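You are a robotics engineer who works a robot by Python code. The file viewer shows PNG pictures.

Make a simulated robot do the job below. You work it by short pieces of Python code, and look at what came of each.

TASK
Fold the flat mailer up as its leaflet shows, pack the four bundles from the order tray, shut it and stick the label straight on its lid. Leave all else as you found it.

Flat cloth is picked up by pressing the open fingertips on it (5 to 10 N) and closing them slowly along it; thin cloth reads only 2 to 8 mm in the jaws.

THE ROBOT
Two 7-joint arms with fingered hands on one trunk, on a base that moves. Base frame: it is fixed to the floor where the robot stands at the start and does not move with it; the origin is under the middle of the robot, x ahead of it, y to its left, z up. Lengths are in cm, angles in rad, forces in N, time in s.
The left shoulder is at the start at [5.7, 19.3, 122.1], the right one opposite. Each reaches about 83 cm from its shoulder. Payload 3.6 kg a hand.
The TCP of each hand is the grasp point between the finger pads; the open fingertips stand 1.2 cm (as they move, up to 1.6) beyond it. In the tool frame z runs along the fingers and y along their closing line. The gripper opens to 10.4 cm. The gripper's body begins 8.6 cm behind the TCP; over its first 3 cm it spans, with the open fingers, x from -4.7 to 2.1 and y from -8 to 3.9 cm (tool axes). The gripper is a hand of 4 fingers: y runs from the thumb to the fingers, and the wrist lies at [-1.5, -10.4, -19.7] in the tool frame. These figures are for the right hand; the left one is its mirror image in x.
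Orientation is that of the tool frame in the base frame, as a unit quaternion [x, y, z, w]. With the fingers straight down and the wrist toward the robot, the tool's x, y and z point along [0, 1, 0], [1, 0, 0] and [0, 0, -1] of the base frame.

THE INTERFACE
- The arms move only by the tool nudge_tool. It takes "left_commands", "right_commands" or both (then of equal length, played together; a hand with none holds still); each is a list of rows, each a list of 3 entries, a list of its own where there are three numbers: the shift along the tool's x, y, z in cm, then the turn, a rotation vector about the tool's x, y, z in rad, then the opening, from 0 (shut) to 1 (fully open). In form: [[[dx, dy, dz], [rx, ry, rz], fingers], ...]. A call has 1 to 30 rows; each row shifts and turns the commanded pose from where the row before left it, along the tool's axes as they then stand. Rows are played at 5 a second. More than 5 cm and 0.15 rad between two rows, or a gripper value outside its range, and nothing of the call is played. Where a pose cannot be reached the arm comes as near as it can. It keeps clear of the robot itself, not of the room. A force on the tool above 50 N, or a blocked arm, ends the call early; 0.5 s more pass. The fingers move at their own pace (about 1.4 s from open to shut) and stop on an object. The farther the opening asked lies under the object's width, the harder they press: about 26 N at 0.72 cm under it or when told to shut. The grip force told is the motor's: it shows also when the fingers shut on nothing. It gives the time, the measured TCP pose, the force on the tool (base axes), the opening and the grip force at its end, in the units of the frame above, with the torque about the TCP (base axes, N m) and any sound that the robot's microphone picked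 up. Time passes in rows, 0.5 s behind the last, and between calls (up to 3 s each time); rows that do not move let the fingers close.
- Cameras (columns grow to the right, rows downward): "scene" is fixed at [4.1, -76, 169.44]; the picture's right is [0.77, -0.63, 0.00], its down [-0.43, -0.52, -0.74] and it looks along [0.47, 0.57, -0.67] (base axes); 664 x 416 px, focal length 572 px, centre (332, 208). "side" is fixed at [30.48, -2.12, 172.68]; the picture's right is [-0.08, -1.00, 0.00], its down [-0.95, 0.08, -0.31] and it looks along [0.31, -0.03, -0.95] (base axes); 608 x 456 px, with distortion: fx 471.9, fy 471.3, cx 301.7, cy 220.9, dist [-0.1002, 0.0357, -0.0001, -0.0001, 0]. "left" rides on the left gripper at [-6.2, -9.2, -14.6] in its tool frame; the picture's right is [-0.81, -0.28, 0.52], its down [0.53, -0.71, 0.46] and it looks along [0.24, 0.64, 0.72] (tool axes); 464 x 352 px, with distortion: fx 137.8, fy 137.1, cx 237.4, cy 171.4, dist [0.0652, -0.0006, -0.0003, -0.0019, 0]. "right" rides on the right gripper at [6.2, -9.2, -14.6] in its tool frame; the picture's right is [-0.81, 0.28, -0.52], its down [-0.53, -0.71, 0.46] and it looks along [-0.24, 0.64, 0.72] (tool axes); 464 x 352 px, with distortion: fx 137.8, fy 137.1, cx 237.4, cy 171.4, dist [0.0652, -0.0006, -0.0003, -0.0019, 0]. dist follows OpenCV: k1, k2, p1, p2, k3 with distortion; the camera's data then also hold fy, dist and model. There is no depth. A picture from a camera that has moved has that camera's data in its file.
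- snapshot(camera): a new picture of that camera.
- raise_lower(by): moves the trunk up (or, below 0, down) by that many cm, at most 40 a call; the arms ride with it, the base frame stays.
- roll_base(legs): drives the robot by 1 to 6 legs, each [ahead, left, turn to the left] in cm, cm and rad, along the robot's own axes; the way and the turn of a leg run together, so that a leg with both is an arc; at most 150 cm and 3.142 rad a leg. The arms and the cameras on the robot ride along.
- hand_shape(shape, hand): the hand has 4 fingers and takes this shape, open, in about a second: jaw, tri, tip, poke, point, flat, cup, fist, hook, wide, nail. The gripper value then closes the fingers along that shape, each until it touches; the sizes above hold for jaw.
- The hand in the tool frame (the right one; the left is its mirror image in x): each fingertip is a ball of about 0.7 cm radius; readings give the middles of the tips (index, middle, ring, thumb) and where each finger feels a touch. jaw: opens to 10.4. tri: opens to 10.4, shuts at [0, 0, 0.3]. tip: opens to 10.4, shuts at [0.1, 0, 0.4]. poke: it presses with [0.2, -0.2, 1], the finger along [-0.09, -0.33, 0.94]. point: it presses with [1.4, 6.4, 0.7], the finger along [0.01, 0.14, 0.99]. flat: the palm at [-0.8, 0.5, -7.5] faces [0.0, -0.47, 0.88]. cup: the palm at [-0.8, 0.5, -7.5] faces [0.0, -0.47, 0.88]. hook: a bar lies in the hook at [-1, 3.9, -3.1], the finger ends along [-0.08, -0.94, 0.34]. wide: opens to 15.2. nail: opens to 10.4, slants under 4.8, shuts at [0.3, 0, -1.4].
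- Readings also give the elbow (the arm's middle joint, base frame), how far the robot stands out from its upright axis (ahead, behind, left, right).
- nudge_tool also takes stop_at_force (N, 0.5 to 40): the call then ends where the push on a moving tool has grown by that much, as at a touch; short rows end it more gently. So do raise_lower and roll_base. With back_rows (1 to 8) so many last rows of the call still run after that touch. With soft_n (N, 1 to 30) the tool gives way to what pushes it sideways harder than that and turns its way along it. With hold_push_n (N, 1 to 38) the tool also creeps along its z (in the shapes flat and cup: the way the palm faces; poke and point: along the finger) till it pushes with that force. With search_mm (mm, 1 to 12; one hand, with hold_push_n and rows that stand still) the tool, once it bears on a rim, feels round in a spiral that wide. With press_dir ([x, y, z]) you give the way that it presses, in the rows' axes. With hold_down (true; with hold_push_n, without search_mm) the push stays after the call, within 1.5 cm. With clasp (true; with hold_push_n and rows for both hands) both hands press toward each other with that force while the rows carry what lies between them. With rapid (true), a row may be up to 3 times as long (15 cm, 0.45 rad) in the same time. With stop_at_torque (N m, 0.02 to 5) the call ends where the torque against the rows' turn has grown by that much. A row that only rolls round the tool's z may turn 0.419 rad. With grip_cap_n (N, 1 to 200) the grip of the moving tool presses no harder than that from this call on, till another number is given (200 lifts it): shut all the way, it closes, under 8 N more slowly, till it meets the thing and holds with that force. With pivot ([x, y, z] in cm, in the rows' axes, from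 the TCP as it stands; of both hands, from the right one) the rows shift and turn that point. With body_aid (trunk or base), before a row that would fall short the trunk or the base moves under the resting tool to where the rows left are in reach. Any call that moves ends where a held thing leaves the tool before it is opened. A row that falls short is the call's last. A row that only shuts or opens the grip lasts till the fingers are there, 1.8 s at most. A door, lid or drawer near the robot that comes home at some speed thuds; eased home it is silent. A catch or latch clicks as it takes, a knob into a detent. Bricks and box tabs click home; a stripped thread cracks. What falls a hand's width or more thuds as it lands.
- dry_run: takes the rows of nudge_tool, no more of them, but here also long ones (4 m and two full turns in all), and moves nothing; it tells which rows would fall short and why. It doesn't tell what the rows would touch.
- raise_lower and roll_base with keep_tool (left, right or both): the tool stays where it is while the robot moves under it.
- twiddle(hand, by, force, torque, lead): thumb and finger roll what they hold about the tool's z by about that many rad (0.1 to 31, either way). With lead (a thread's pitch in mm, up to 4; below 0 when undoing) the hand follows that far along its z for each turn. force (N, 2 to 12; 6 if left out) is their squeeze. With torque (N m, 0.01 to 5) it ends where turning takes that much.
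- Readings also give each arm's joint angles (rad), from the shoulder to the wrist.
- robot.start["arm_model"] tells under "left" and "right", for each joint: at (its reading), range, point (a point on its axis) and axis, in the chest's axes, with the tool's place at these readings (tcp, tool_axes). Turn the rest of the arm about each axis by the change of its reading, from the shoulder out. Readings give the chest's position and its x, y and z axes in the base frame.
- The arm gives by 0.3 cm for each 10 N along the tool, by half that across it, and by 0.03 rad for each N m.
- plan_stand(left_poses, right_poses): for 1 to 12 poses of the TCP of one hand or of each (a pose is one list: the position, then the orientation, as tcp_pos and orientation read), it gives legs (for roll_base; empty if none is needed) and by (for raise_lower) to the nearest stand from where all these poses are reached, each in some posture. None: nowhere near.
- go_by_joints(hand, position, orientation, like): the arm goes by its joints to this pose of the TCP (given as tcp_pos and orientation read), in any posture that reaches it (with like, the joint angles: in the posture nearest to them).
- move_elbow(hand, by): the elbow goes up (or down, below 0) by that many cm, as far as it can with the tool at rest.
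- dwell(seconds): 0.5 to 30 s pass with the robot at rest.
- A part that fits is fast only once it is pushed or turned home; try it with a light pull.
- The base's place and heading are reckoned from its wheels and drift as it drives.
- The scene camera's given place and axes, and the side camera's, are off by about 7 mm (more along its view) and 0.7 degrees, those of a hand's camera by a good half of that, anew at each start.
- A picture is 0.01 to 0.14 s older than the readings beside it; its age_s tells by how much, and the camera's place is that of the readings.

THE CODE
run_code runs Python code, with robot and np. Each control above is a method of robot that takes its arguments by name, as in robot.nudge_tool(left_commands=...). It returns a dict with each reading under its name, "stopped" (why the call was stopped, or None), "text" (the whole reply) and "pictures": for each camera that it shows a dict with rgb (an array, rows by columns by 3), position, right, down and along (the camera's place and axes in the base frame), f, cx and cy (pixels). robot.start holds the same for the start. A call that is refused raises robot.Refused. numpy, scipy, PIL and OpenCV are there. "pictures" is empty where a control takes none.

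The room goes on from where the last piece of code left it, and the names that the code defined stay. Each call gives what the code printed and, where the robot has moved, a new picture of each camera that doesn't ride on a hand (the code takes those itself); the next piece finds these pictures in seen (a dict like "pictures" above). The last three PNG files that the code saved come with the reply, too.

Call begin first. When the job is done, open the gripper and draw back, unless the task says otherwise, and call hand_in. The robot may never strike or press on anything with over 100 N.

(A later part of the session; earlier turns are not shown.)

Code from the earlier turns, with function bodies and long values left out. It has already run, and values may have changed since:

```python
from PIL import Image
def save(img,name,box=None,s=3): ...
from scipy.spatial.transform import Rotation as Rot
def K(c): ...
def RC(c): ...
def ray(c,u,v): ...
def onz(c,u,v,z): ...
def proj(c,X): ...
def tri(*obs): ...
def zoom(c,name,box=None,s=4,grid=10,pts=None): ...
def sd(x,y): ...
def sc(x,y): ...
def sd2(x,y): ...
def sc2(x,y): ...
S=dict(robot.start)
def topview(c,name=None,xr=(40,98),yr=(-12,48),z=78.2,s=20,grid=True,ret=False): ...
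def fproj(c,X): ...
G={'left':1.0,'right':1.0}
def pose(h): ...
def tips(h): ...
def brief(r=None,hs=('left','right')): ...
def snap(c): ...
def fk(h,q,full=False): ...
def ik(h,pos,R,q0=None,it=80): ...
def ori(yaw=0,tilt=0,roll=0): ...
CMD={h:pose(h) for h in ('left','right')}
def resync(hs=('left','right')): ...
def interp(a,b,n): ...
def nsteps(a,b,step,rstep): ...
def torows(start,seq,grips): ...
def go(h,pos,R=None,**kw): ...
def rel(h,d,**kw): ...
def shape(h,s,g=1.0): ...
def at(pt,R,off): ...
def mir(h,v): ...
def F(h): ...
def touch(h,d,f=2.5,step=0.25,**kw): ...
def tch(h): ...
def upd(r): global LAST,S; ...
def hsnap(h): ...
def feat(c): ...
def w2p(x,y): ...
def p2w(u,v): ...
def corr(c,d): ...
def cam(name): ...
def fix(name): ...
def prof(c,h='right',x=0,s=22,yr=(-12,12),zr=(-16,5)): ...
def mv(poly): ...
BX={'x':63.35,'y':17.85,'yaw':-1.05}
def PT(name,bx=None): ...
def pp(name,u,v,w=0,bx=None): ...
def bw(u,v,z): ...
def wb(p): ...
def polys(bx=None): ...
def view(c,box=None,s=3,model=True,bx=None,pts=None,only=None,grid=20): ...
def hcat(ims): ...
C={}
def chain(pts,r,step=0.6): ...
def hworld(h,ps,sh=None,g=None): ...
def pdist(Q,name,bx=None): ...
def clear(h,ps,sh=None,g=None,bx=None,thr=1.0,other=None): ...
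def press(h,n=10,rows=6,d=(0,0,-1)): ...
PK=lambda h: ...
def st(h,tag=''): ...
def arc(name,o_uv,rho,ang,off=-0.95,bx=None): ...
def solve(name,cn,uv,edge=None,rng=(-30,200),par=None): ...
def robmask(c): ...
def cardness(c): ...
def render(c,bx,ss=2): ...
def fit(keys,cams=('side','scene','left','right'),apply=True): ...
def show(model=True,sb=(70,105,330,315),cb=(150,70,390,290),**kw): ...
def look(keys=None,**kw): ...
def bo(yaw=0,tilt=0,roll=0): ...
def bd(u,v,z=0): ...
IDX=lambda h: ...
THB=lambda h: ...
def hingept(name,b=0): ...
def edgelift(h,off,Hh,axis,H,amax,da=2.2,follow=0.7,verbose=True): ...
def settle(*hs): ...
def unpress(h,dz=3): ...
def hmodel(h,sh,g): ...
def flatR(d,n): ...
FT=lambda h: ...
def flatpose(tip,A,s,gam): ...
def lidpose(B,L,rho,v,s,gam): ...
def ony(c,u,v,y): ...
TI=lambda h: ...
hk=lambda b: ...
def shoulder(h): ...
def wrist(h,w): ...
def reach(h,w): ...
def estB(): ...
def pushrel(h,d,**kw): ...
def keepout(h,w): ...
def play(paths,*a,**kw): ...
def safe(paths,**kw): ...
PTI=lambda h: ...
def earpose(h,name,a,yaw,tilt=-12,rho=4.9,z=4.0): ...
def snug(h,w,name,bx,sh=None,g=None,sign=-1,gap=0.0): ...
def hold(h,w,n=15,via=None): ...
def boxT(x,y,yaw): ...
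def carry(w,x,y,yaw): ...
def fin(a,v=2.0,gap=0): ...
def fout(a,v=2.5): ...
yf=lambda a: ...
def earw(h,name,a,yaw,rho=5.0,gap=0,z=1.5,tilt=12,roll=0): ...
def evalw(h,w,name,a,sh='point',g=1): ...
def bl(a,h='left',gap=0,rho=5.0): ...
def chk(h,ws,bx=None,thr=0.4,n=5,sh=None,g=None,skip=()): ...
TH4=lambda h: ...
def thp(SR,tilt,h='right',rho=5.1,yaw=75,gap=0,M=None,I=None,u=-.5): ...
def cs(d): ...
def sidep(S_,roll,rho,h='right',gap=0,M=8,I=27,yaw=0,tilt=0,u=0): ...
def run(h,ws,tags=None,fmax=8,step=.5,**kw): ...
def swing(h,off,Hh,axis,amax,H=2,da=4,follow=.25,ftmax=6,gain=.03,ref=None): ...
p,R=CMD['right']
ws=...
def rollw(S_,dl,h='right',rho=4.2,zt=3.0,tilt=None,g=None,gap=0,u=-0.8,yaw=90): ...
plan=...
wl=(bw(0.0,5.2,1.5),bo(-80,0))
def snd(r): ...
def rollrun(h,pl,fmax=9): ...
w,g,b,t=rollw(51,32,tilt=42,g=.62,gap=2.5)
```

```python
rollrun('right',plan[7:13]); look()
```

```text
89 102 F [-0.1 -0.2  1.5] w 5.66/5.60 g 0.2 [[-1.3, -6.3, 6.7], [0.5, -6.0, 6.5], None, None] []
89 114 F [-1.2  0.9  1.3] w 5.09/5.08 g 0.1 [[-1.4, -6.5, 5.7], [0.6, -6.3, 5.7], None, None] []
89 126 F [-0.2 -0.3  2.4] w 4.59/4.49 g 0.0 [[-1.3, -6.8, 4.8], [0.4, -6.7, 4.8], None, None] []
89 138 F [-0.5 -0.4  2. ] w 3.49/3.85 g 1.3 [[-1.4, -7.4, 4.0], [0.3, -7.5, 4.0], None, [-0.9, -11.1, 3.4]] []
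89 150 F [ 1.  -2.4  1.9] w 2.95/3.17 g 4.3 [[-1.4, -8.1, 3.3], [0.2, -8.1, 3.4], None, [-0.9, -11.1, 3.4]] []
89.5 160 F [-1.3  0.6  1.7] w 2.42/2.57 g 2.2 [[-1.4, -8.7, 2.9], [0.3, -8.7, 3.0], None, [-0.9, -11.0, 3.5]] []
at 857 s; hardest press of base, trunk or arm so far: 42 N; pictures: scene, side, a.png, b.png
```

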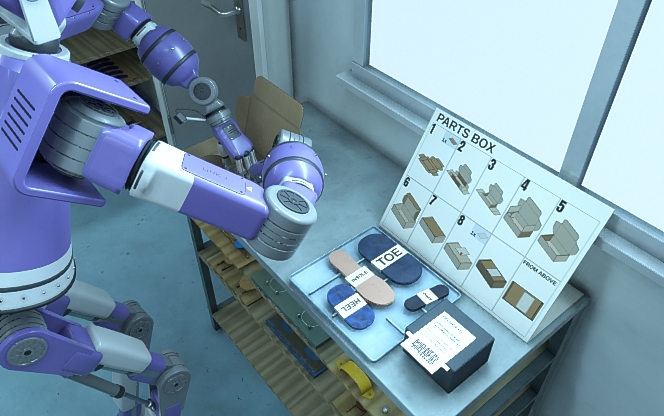

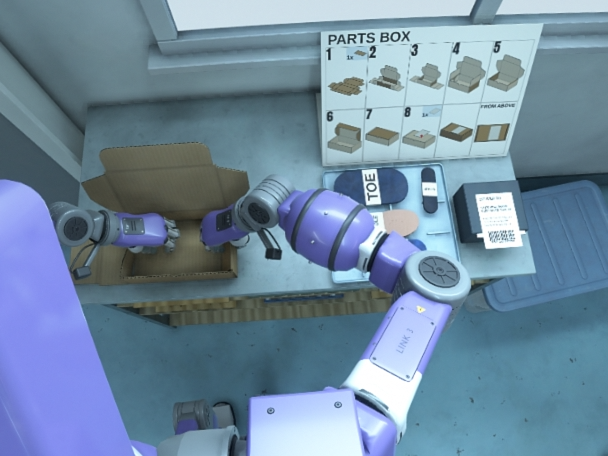

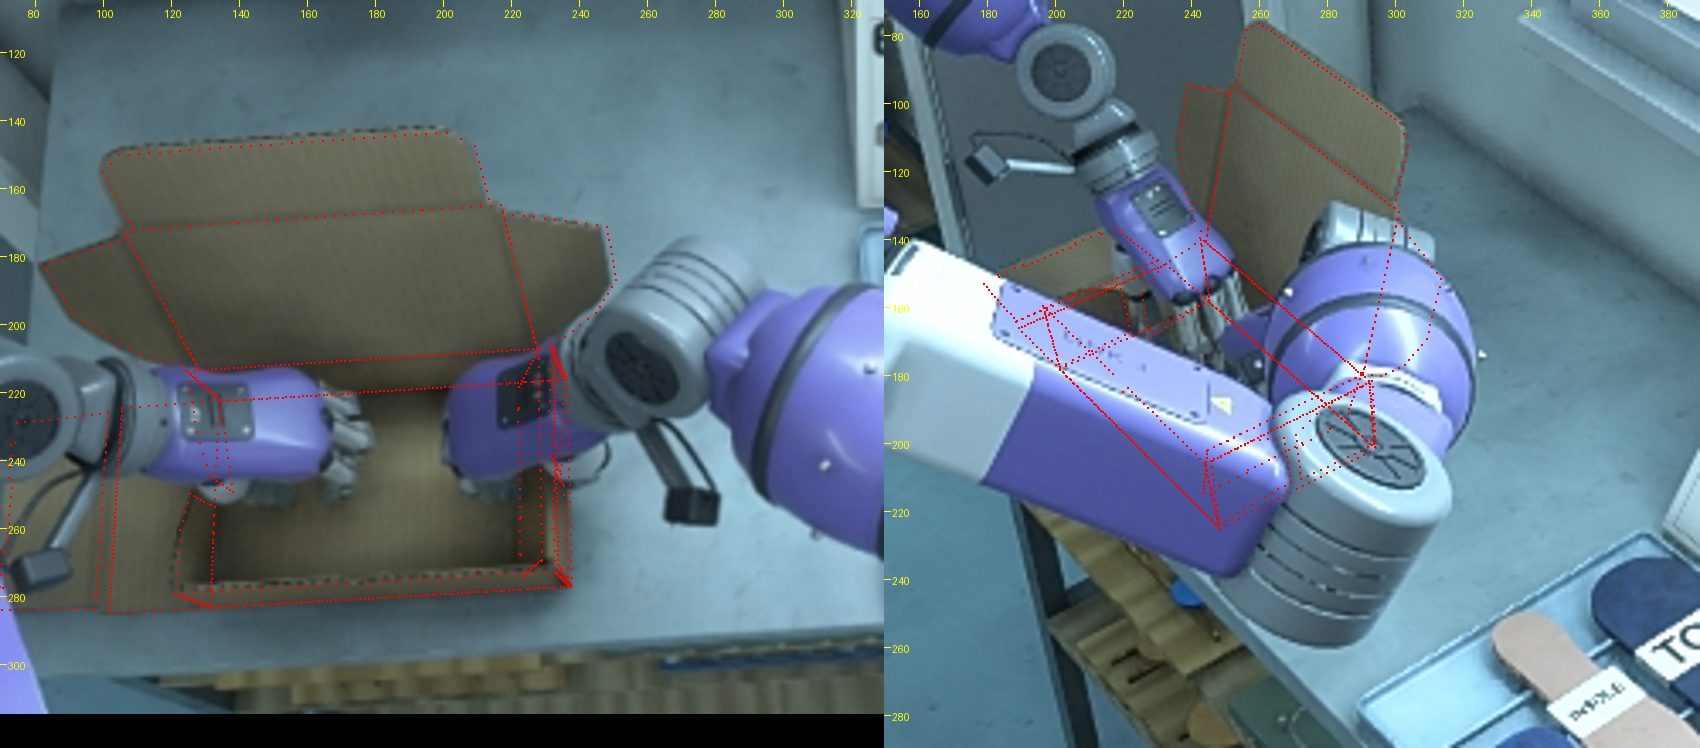

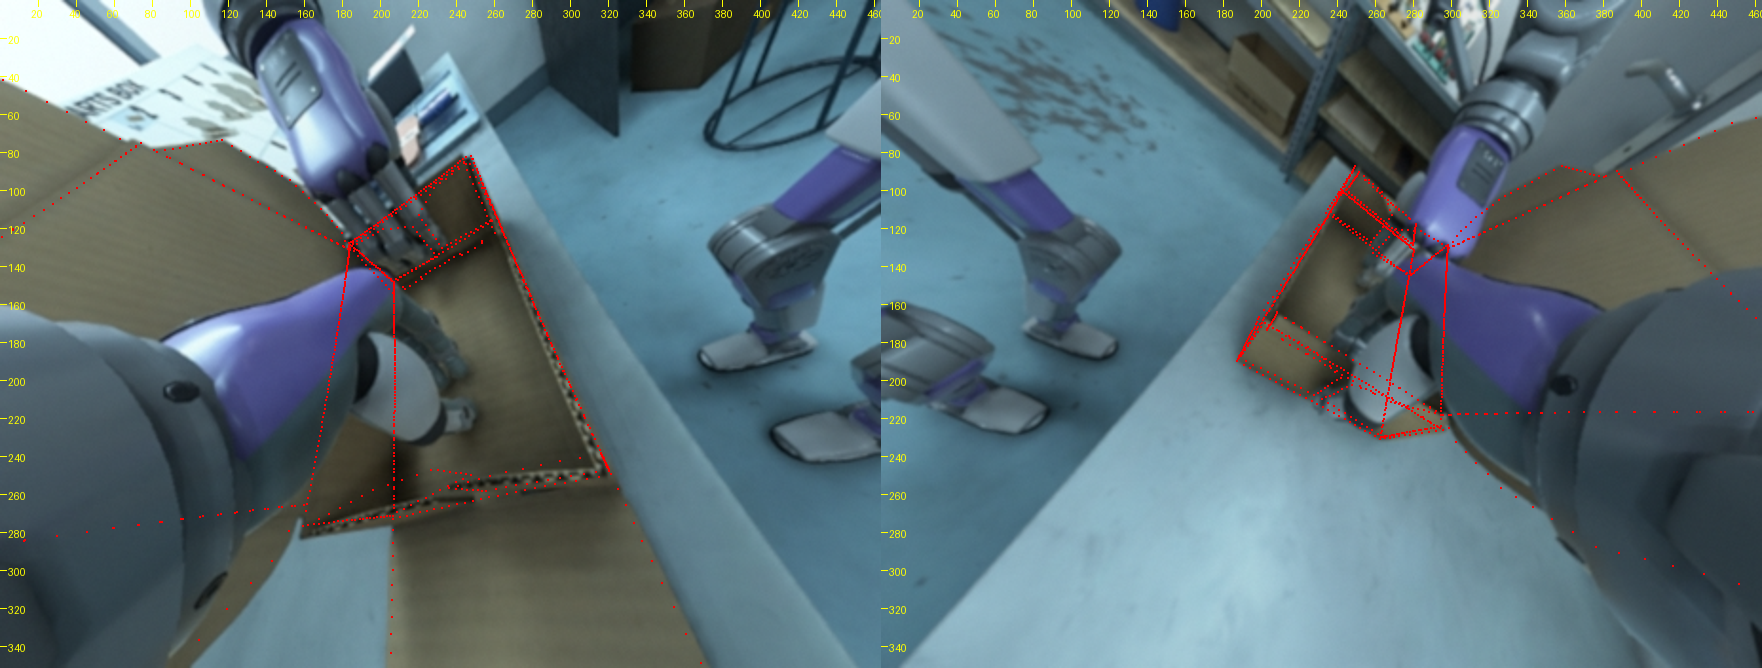

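```python
def squeeze(h,widths,cap=15):
    s=1 if h=='right' else -1
    for wd in widths:
        d=(G[h]*10.4-wd)/2*0.9; fv=F(h)@bd(0,s)
        r=play({h:[(CMD[h][0]+bd(0,-s*d+s*np.clip(fv*.02,-.1,.1),-.12),CMD[h][1])]},grip=wd/10.4,step=.15,hold=1,quiet=True,grip_cap_n=cap)
        print(wd,'F',F(h),'w %.2f'%S[h+'_gripper_width'],'g',S[h+'_grasp_force'],[None if a is None else np.round(wb(a),1).tolist() for a in (tch(h) or [])],snd(r))
        if any('click' in x for x in snd(r)) or r.get('bad') or np.linalg.norm(F(h))>10: break
squeeze('right',[2.1,1.7,1.3,0.9,0.5]); BX.update(SR=90,MR=90,IR=90); look()
```

```text
2.1 F [0.4 0.6 2.7] w 2.02 g 3.8 [[-1.4, -9.0, 2.9], [0.2, -9.0, 2.7], None, [-0.8, -10.9, 3.3]] []
1.7 F [ 0.5 -2.5  2.1] w 1.79 g 7.9 [[-1.5, -9.2, 2.7], [0.2, -9.2, 2.8], None, [-0.8, -10.8, 3.0]] []
1.3 F [0.1 1.9 2.2] w 1.54 g 11.3 [[-1.5, -9.4, 2.8], [0.2, -9.5, 2.8], None, [-0.9, -11.0, 3.3]] []
0.9 F [0.5 4.2 4.2] w 1.42 g 15.1 [[-1.3, -9.5, 2.8], [0.3, -9.5, 2.8], [2.1, -9.6, 3.2], [-0.7, -11.0, 3.3]] []
0.5 F [-0.3  4.9  6.6] w 1.42 g 14.6 [[-1.3, -9.5, 2.7], [0.3, -9.6, 2.7], [2.1, -9.6, 3.2], [-0.8, -10.8, 3.2]] []
at 862 s; hardest press of base, trunk or arm so far: 42 N; pictures: scene, side, a.png, b.png
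```

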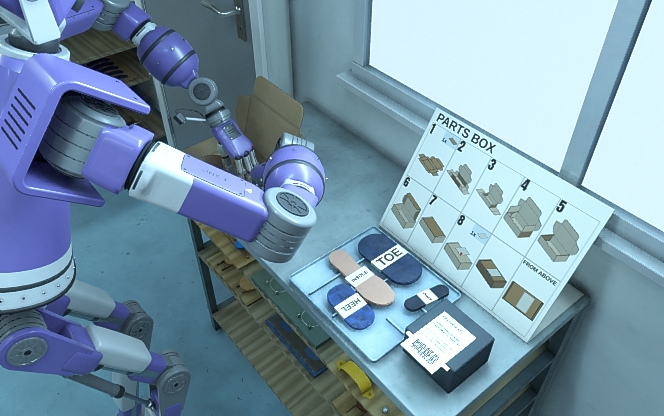

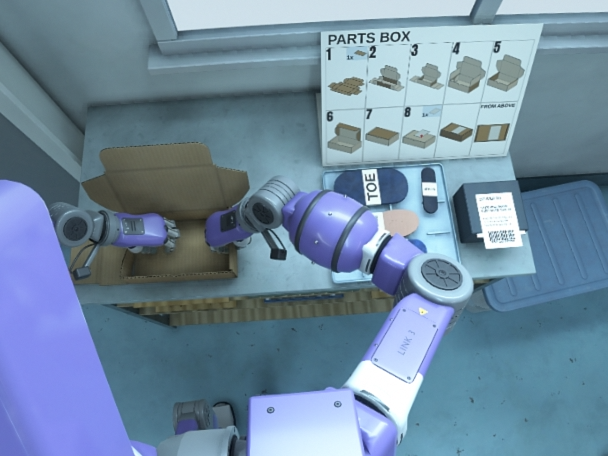

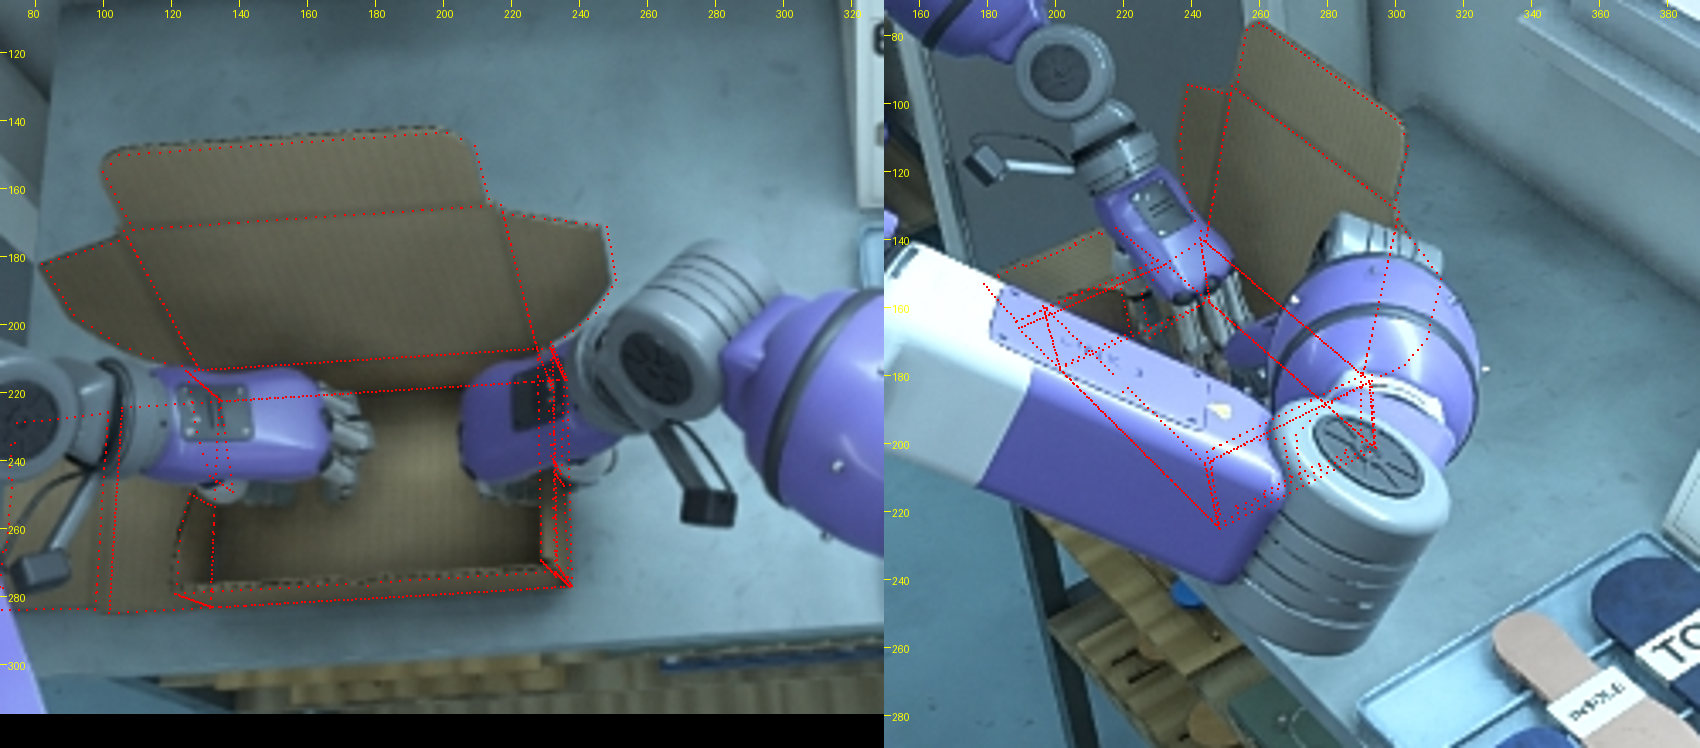

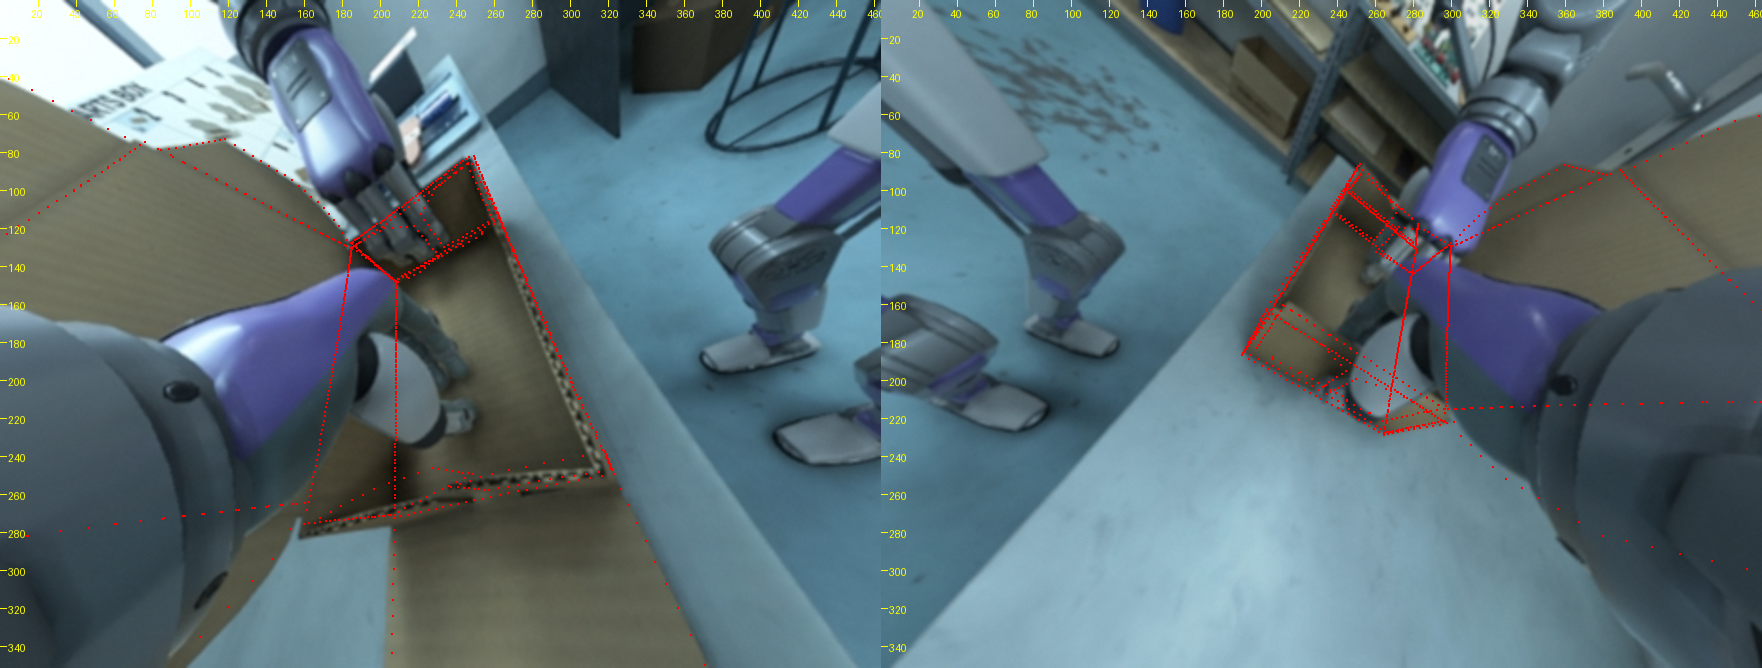

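```python
print([k for k in LAST if 'right' not in k and 'left' not in k])
def relax(h,tgt=(0,0,0),n=4,gain=.025):
    for i in range(n):
        e=F(h)-np.array(tgt)
        if np.linalg.norm(e)<1.5: break
        r=rel(h,np.clip(e*gain*np.array([1,1,1.4]),-.25,.25),quiet=True,hold=1); print('  relax',F(h),S[h+'_gripper_width'],snd(r))
relax('right',(0,0,-1))
for cap in (20,26):
    r=play({'right':[CMD['right']]},grip=0,hold=5,quiet=True,grip_cap_n=cap); print(cap,F('right'),S['right_gripper_width'],S['right_grasp_force'],snd(r))
    if any('click' in x for x in snd(r)): break
for n in ('side','left','right'): C[n]=cam(n)
Image.fromarray(hcat([view(C['left'],(170,60,290,170),7,False),view(C['side'],(190,190,270,290),7.7,False)])).save('a.png')
```

```text
['stopped', 'text', 'time_s', 'robot x, y, heading', 'stands out', 'chest position', 'chest axes', 'hardest press of base, trunk or arm so far', 'pictures']
  relax [2.4 3.5 0.9] 1.4 []
  relax [0.  1.5 1.8] 1.39 []
  relax [-1.   1.9  0.3] 1.38 []
  relax [-1.3  1.5  0.3] 1.39 []
20 [-1.9  0.2  0.3] 1.18 20.2 []
26 [-3.5  0.5  0.4] 0.94 26.0 []
at 867 s; hardest press of base, trunk or arm so far: 42 N; pictures: scene, side, a.png
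```

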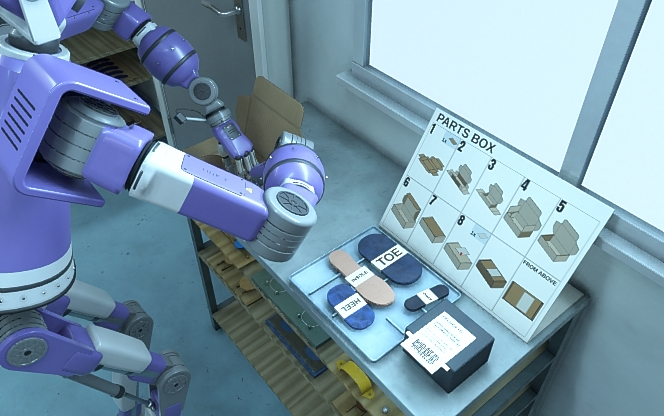

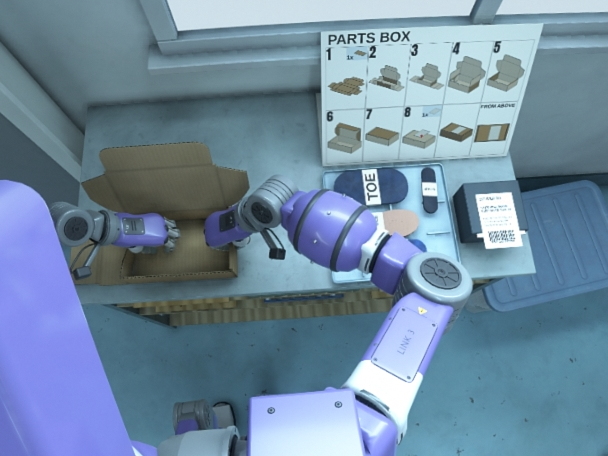

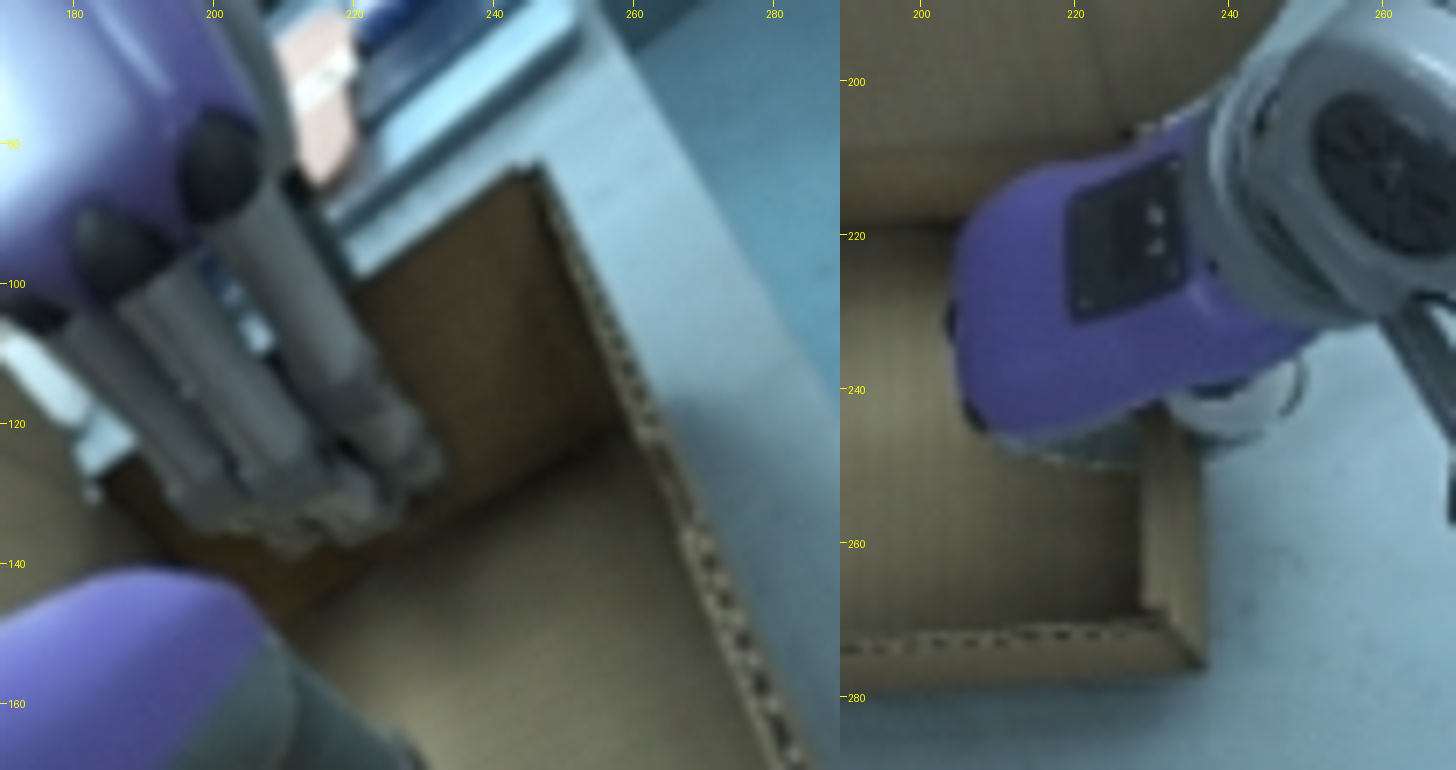

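```python
print(LAST['text']); print([np.round(wb(a),2) for a in tips('right')],[None if a is None else np.round(wb(a),2) for a in tch('right')])
Image.fromarray(hcat([view(C['left'],(170,60,290,170),7,True,only=['IR','base','F']),view(C['right'],(170,130,310,250),6.4,True,only=['IR','MR','SR','F'])])).save('a.png')
```

```text
time_s: 866.8
left_tcp_pos: [58.25, 25.63, 77.55]
left_orientation: [0.997, 0.075, -0.001, -0.001]
left_contact_force: [-0.2, -1.0, 17.7]
left_mean force: [-0.64, -0.35, 17.8]
left_still pressing with: 18
left_torque: [0.05, 0.1, -0.01]
left_gripper_width: 1.48
left_grasp_force: 0.0
left_shape: jaw
left_fingertips: [[-0.61, 1.38, 0.4], [1.11, 1.54, 0.33], [2.84, 1.58, 0.02], [-0.01, -1.5, 0.25]]
left_touch: [[-0.98, 1.37, 1.19], -, -, [-0.31, -1.93, 1.18]]
left_joint angles: [1.861, 0.66, -2.239, 1.639, -1.031, 0.298, 2.168]
left_elbow: [45.78, 53.53, 116.56]
right_tcp_pos: [56.83, 10.21, 79.36]
right_orientation: [0.007, 1.0, -0.017, -0.002]
right_contact_force: [-3.5, 0.5, 0.4]
right_mean force: [-2.97, 1.05, -0.32]
right_torque: [-0.01, 0.06, 0.17]
right_gripper_width: 0.94
right_grasp_force: 26.0
right_shape: jaw
right_fingertips: [[0.05, 1.14, 0.34], [-1.26, 1.15, 0.39], [-2.66, 1.13, -0.12], [-0.09, -0.96, 0.12]]
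right_touch: [[0.1, 0.66, 0.37], [-1.2, 0.73, 0.46], [-2.72, 0.57, 0.0], [-0.15, -0.54, 0.2]]
right_joint angles: [1.281, 0.723, -1.332, 1.682, 1.463, -0.922, -0.796]
right_elbow: [39.85, -20.66, 105.83]
right joints allow a turn about the tool's z of: [2.967, -2.618]
trunk travel left (down, up): [-44.7, 9.0]
robot x, y, heading: [14.21, 17.1, -0.004]
stands out: [50.0, 26.0, 44.4, 45.0]
chest position: [18.27, 17.06, 122.57]
chest axes: [[0.917, -0.0026, -0.3989], [0.0029, 1.0, 0.0002], [0.3989, -0.0013, 0.917]]
hardest press of base, trunk or arm so far: 42 N
[array([-0.81, -9.28,  2.98]), array([ 0.5 , -9.26,  2.93]), array([ 1.91, -9.26,  3.43]), array([ -0.65, -11.37,   3.27])] [array([-0.85, -9.76,  2.97]), array([ 0.45, -9.68,  2.87]), array([ 1.97, -9.82,  3.33]), array([ -0.59, -10.96,   3.18])]
at 867 s; hardest press of base, trunk or arm so far: 42 N; pictures: a.png
```

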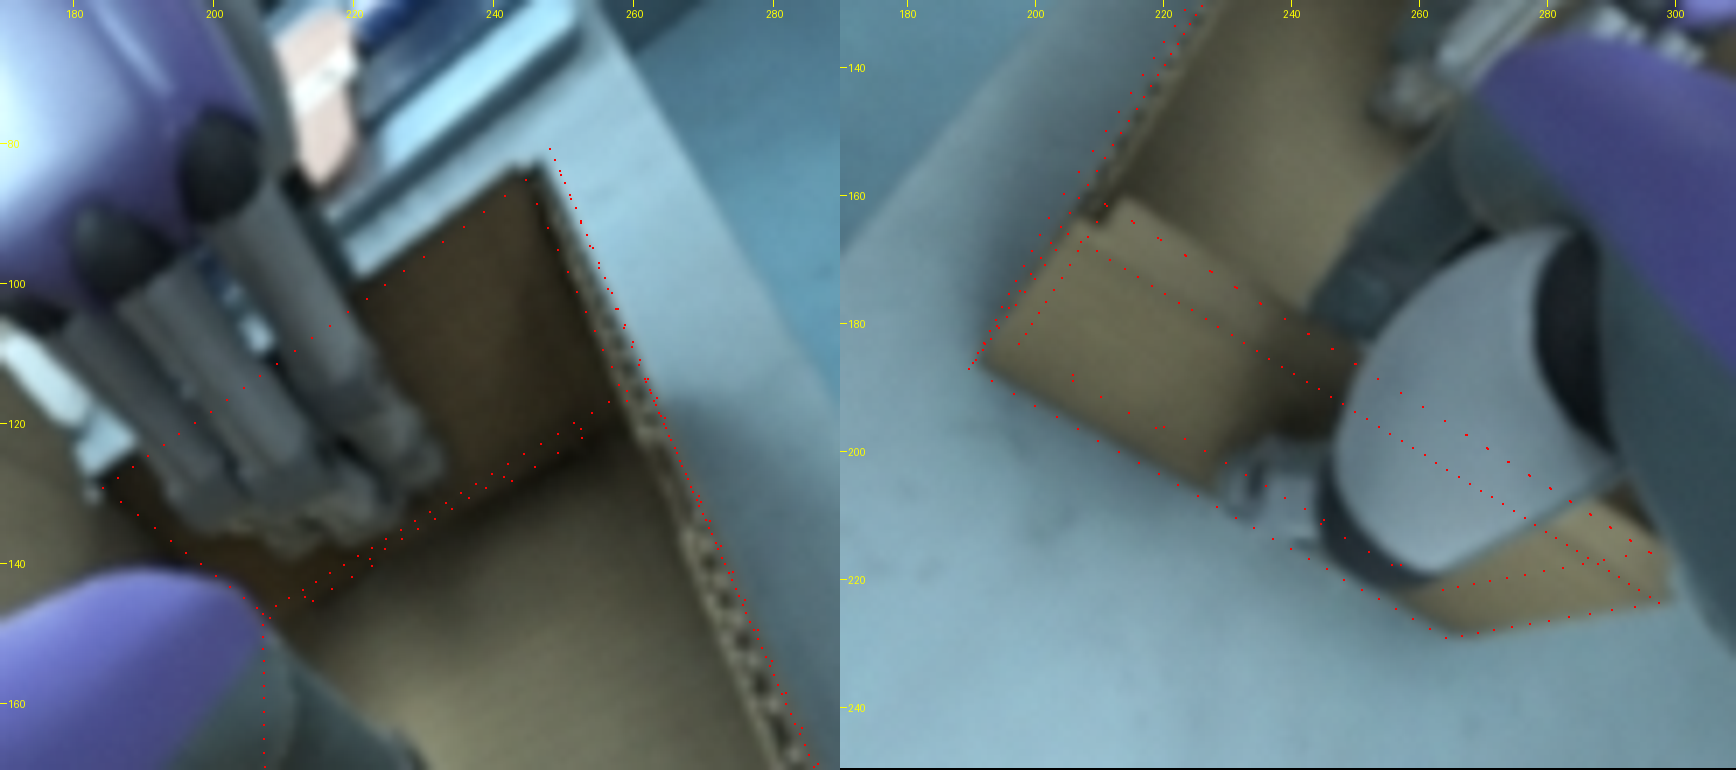

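```python
h='right'
r=play({h:[CMD[h]]},grip=2.4/10.4,hold=3,quiet=True); print(F(h),S['right_gripper_width'],S['right_grasp_force'],[None if a is None else np.round(wb(a),2) for a in (tch(h) or [])],snd(r))
w=(bw(-0.8,-10.1,1.65),bo(90,0))
r=play({h:[w]},step=.25,quiet=True); print(F(h),S['right_gripper_width'],S['right_grasp_force'],[None if a is None else np.round(wb(a),2) for a in (tch(h) or [])],snd(r))
def squeeze(h,widths,cap=26):
    s=1 if h=='right' else -1
    for wd in widths:
        d=(G[h]*10.4-wd)/2*0.8; f=F(h); 
        r=play({h:[(CMD[h][0]+bd(0,-s*d*(wd>.7))+np.clip(f*.02,-.12,.12),CMD[h][1])]},grip=wd/10.4,step=.15,hold=2,quiet=True,grip_cap_n=cap)
        print(wd,'F',F(h),'w %.2f'%S[h+'_gripper_width'],'g',S[h+'_grasp_force'],[None if a is None else np.round(wb(a),1).tolist() for a in (tch(h) or [])],snd(r))
        if any('click' in x for x in snd(r)) or r.get('bad') or np.linalg.norm(F(h))>12: break
squeeze('right',[2.0,1.6,1.2,.8,.4,0])
for n in ('side','left','right'): C[n]=cam(n)
Image.fromarray(hcat([view(C['left'],(170,60,290,170),7,True,only=['IR','base','F']),view(C['right'],(170,130,310,250),6.4,True,only=['IR','MR','SR','F'])])).save('a.png')
```

```text
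[1.8 1.3 0.1] 2.46 0.2 [array([-1.4 , -9.01,  2.56]), array([ 0.32, -9.01,  2.67]), None, None] []
[-0.1  0.6  0.7] 2.39 0.1 [array([-1.31, -8.79,  1.23]), None, None, None] []
2.0 F [-0.2 -0.2 -0.2] w 1.91 g 3.3 [[-1.3, -9.4, 1.3], None, [2.0, -9.5, 1.5], [-0.7, -11.0, 1.4]] []
1.6 F [ 0.8  2.1 -0.1] w 1.38 g 0.4 [[-1.3, -9.5, 1.2], None, [2.1, -9.6, 1.4], [-0.7, -11.1, 1.4]] []
1.2 F [-0.6  1.3  0.4] w 1.31 g 1.8 [[-1.4, -9.8, 1.3], None, [2.0, -9.8, 1.8], [-0.8, -11.1, 1.6]] []
0.8 F [ 1.  -0.8 -0.6] w 0.90 g 6.9 [[-1.4, -10.0, 1.3], [0.4, -10.0, 1.4], [2.0, -10.0, 1.8], [-0.7, -11.0, 1.5]] []
0.4 F [-0.6 -0.3 -1.1] w 0.86 g 18.7 [[-1.3, -10.0, 1.3], [0.3, -10.0, 1.3], [2.0, -10.1, 1.6], [-0.6, -11.1, 1.5]] []
0 F [-0.4 -1.5 -0.1] w 0.78 g 25.5 [[-1.1, -10.0, 1.3], [0.4, -10.0, 1.3], [1.9, -10.1, 1.7], [-0.7, -11.0, 1.5]] []
at 878 s; hardest press of base, trunk or arm so far: 42 N; pictures: scene, side, a.png
```

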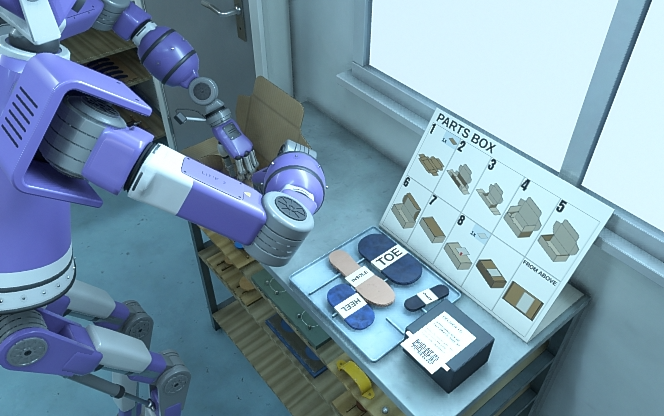

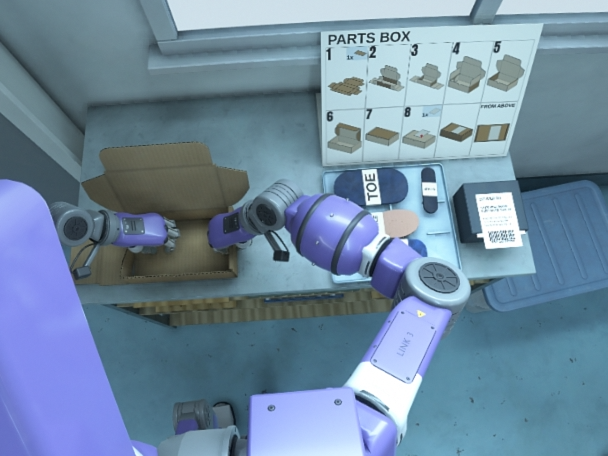

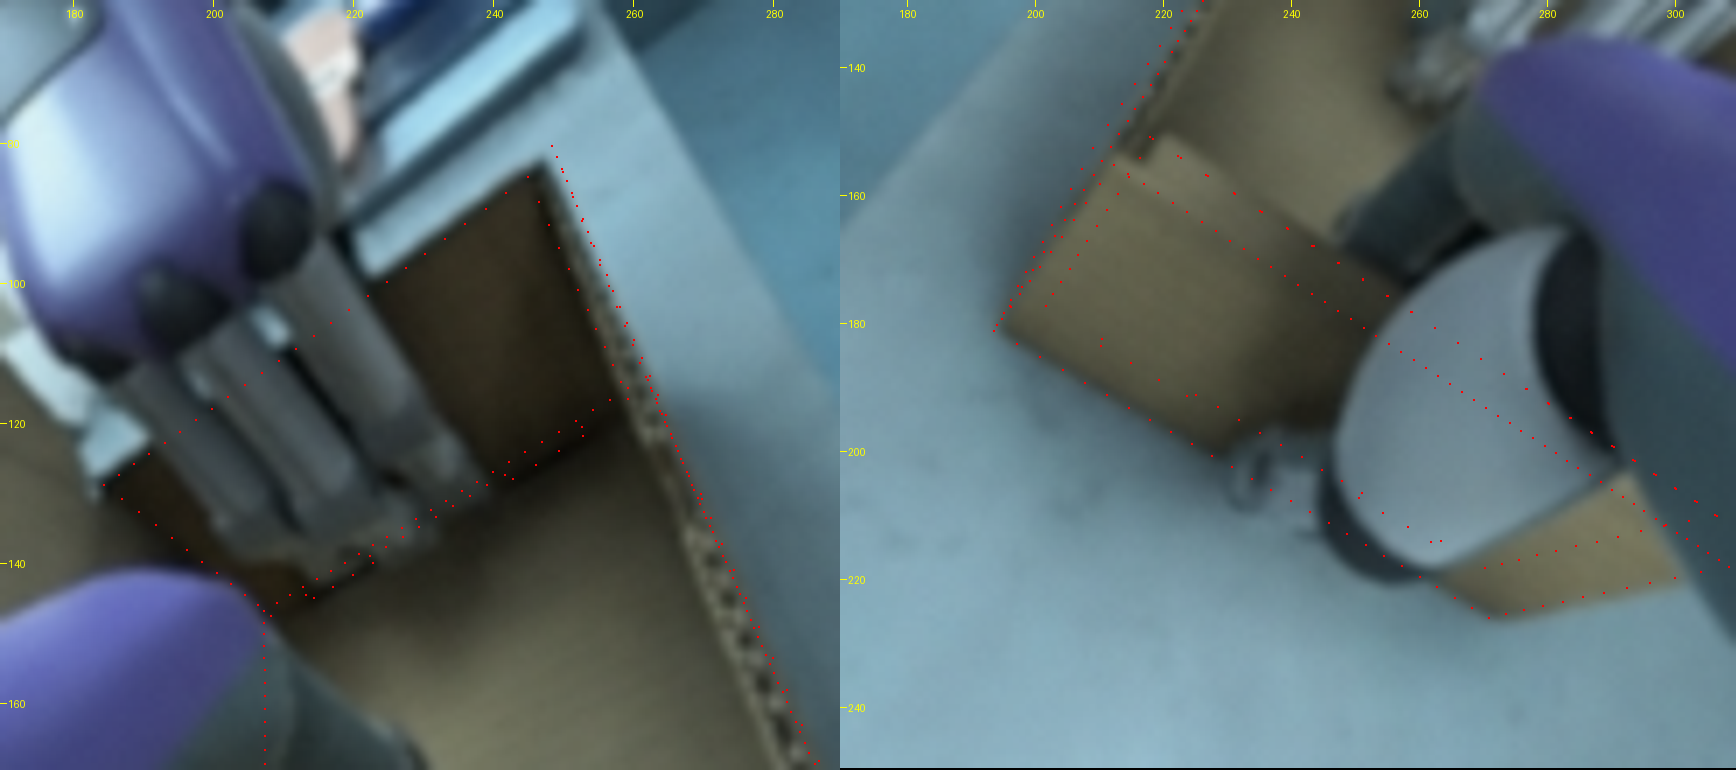

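```python
for wd in (1.4,2.0,2.8):
    r=play({h:[(CMD[h][0]+bd(0,0.15),CMD[h][1])]},grip=wd/10.4,hold=3,quiet=True); print(wd,F(h),S['right_gripper_width'],S['right_grasp_force'],[None if a is None else np.round(wb(a),2) for a in (tch(h) or [])],snd(r))
for n in ('side','left','right'): C[n]=cam(n)
Image.fromarray(hcat([view(C['left'],(170,60,290,170),7,True,only=['IR','base','F']),view(C['right'],(170,130,310,250),6.4,True,only=['IR','MR','SR','F'])])).save('a.png')
```

```text
1.4 [-0.6 -1.2  0.3] 1.63 0.1 [array([-1.16, -9.57,  1.45]), None, None, array([ -0.59, -10.92,   1.75])] []
2.0 [0.7 1.9 0.3] 1.86 0.0 [array([-1.24, -9.27,  1.43]), None, None, None] []
2.8 [ 0.4  0.3 -0.1] 2.78 0.1 [None, array([ 0.32, -8.65,  1.02]), None, None] []
at 883 s; hardest press of base, trunk or arm so far: 42 N; pictures: scene, side, a.png
```

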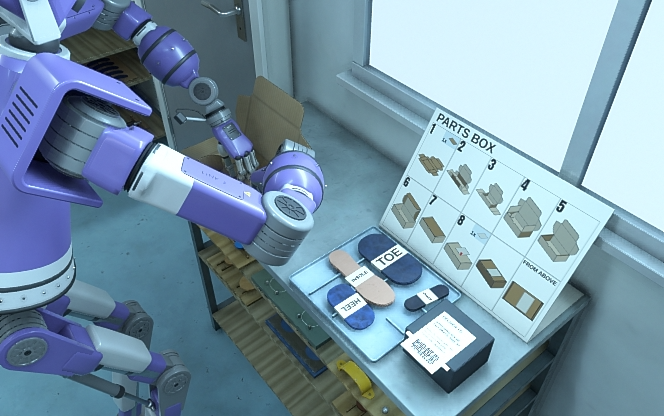

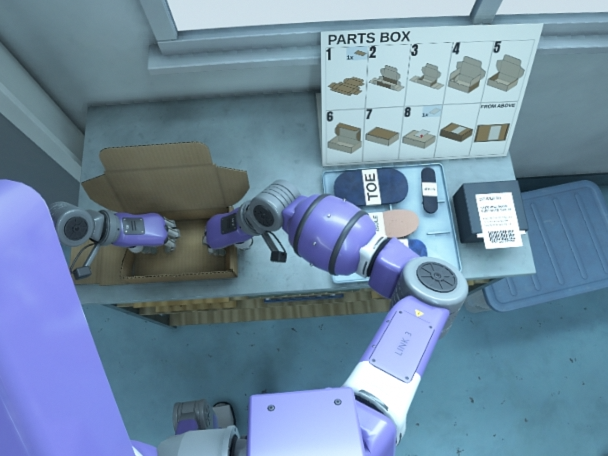

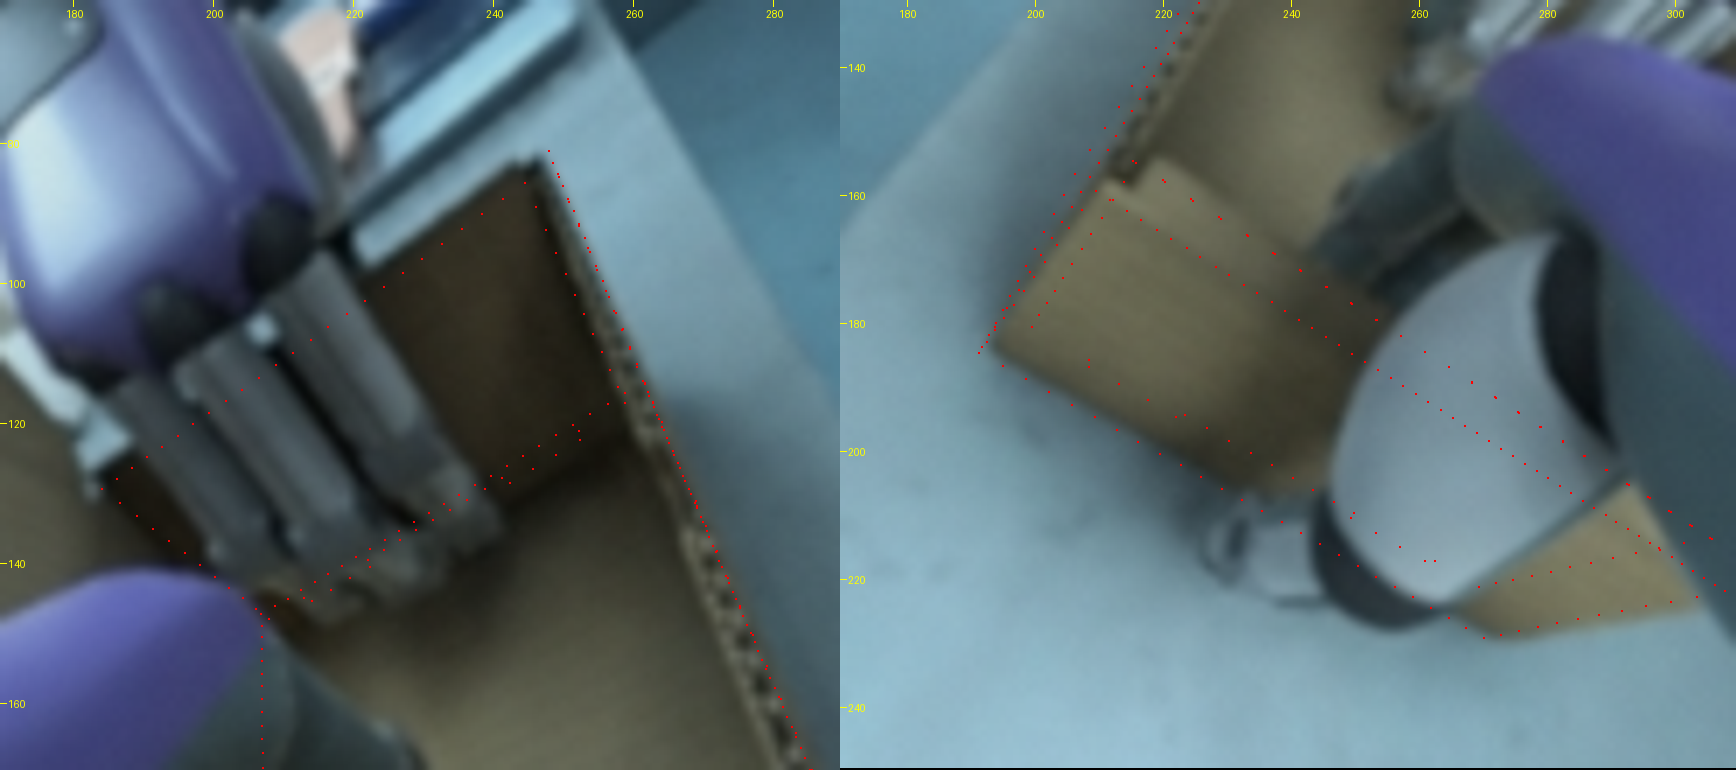

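```python
w=(bw(-0.8,-9.9,2.35),bo(90,0))
r=play({h:[w]},step=.25,quiet=True)
def rep(h,r,tag=''): print(tag,'z %.2f'%wb(pose(h)[0])[2],'F',F(h),'w %.2f'%S[h+'_gripper_width'],'g',S[h+'_grasp_force'],[None if a is None else np.round(wb(a),1).tolist() for a in (tch(h) or [])],snd(r))
for wd,v in ((2.0,-10.15),(1.4,-10.35),(.9,-10.5),(.3,-10.55)):
    r=play({h:[(bw(-0.8,v,2.35),w[1])]},grip=wd/10.4,step=.15,hold=2,quiet=True,grip_cap_n=14); rep(h,r,wd)
if S['right_gripper_width']<1.05:
    for i in range(8):
        f=F(h); r=rel(h,[np.clip(f[0]*.015,-.08,.08),np.clip(f[1]*.015,-.08,.08),-.12],hold=1,quiet=True); rep(h,r,i)
        if snd(r) or F(h)[2]>24: break
for n in ('side','left','right'): C[n]=cam(n)
Image.fromarray(hcat([view(C['left'],(170,60,290,170),7,True,only=['IR','base','F']),view(C['right'],(170,130,310,250),6.4,True,only=['IR','MR','SR','F'])])).save('a.png')
```

```text
2.0 z 2.37 F [ 1.  -4.2 -0.7] w 1.73 g 6.2 [[-1.3, -9.7, 2.1], None, None, [-0.8, -11.0, 2.3]] []
1.4 z 2.47 F [ 0.1 -1.5  1.1] w 1.24 g 2.3 [[-1.5, -9.9, 2.0], None, None, [-0.8, -11.1, 2.3]] []
0.9 z 2.26 F [-0.9 -2.6  0.1] w 1.08 g 8.0 [[-1.4, -10.2, 2.0], [0.3, -10.2, 2.0], [1.9, -10.1, 2.3], [-0.8, -11.2, 2.0]] []
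0.3 z 2.30 F [ 0.5 -1.6 -0.7] w 0.88 g 14.2 [[-1.5, -10.1, 1.9], [0.3, -10.2, 2.0], [2.0, -10.2, 2.3], [-0.8, -11.1, 2.1]] []
0 z 2.25 F [ 0.8 -1.6  3.1] w 0.87 g 14.7 [[-1.6, -10.2, 1.9], [0.3, -10.2, 2.0], [2.1, -10.2, 2.3], [-0.8, -11.1, 2.1]] []
1 z 2.22 F [-0.9 -2.4  5.7] w 0.88 g 13.6 [[-1.5, -10.1, 1.9], [0.3, -10.2, 1.9], [2.0, -10.2, 2.4], [-0.7, -11.1, 2.0]] []
2 z 2.20 F [-0.7 -2.1  7.2] w 0.89 g 14.3 [[-1.5, -10.2, 2.0], [0.4, -10.2, 1.9], [2.0, -10.2, 2.3], [-0.8, -11.1, 2.0]] []
3 z 2.19 F [-1.1 -2.3  7.9] w 0.90 g 14.2 [[-1.4, -10.1, 1.9], [0.3, -10.2, 2.0], [2.0, -10.2, 2.3], [-0.8, -11.1, 1.9]] []
4 z 2.18 F [ 0.7 -0.9  7.4] w 0.97 g 14.4 [[-1.4, -10.1, 1.9], [0.4, -10.1, 2.0], [1.9, -10.2, 2.3], [-0.7, -11.1, 1.9]] []
5 z 2.24 F [-1.4  0.1 11.4] w 1.00 g 14.2 [[-1.5, -10.1, 1.9], [0.3, -10.0, 2.0], [1.9, -10.0, 2.1], [-0.8, -11.0, 2.0]] []
6 z 2.19 F [-0.7 -2.2 14. ] w 1.01 g 13.7 [[-1.5, -10.0, 1.8], [0.2, -10.1, 2.0], [1.9, -10.0, 2.1], [-0.9, -11.0, 2.0]] []
7 z 2.15 F [-1.9 -2.2 13.8] w 1.00 g 13.5 [[-1.4, -10.1, 1.9], [0.4, -10.1, 2.0], [2.0, -10.0, 2.1], [-0.7, -11.1, 1.9]] []
at 893 s; hardest press of base, trunk or arm so far: 42 N; pictures: scene, side, a.png
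```

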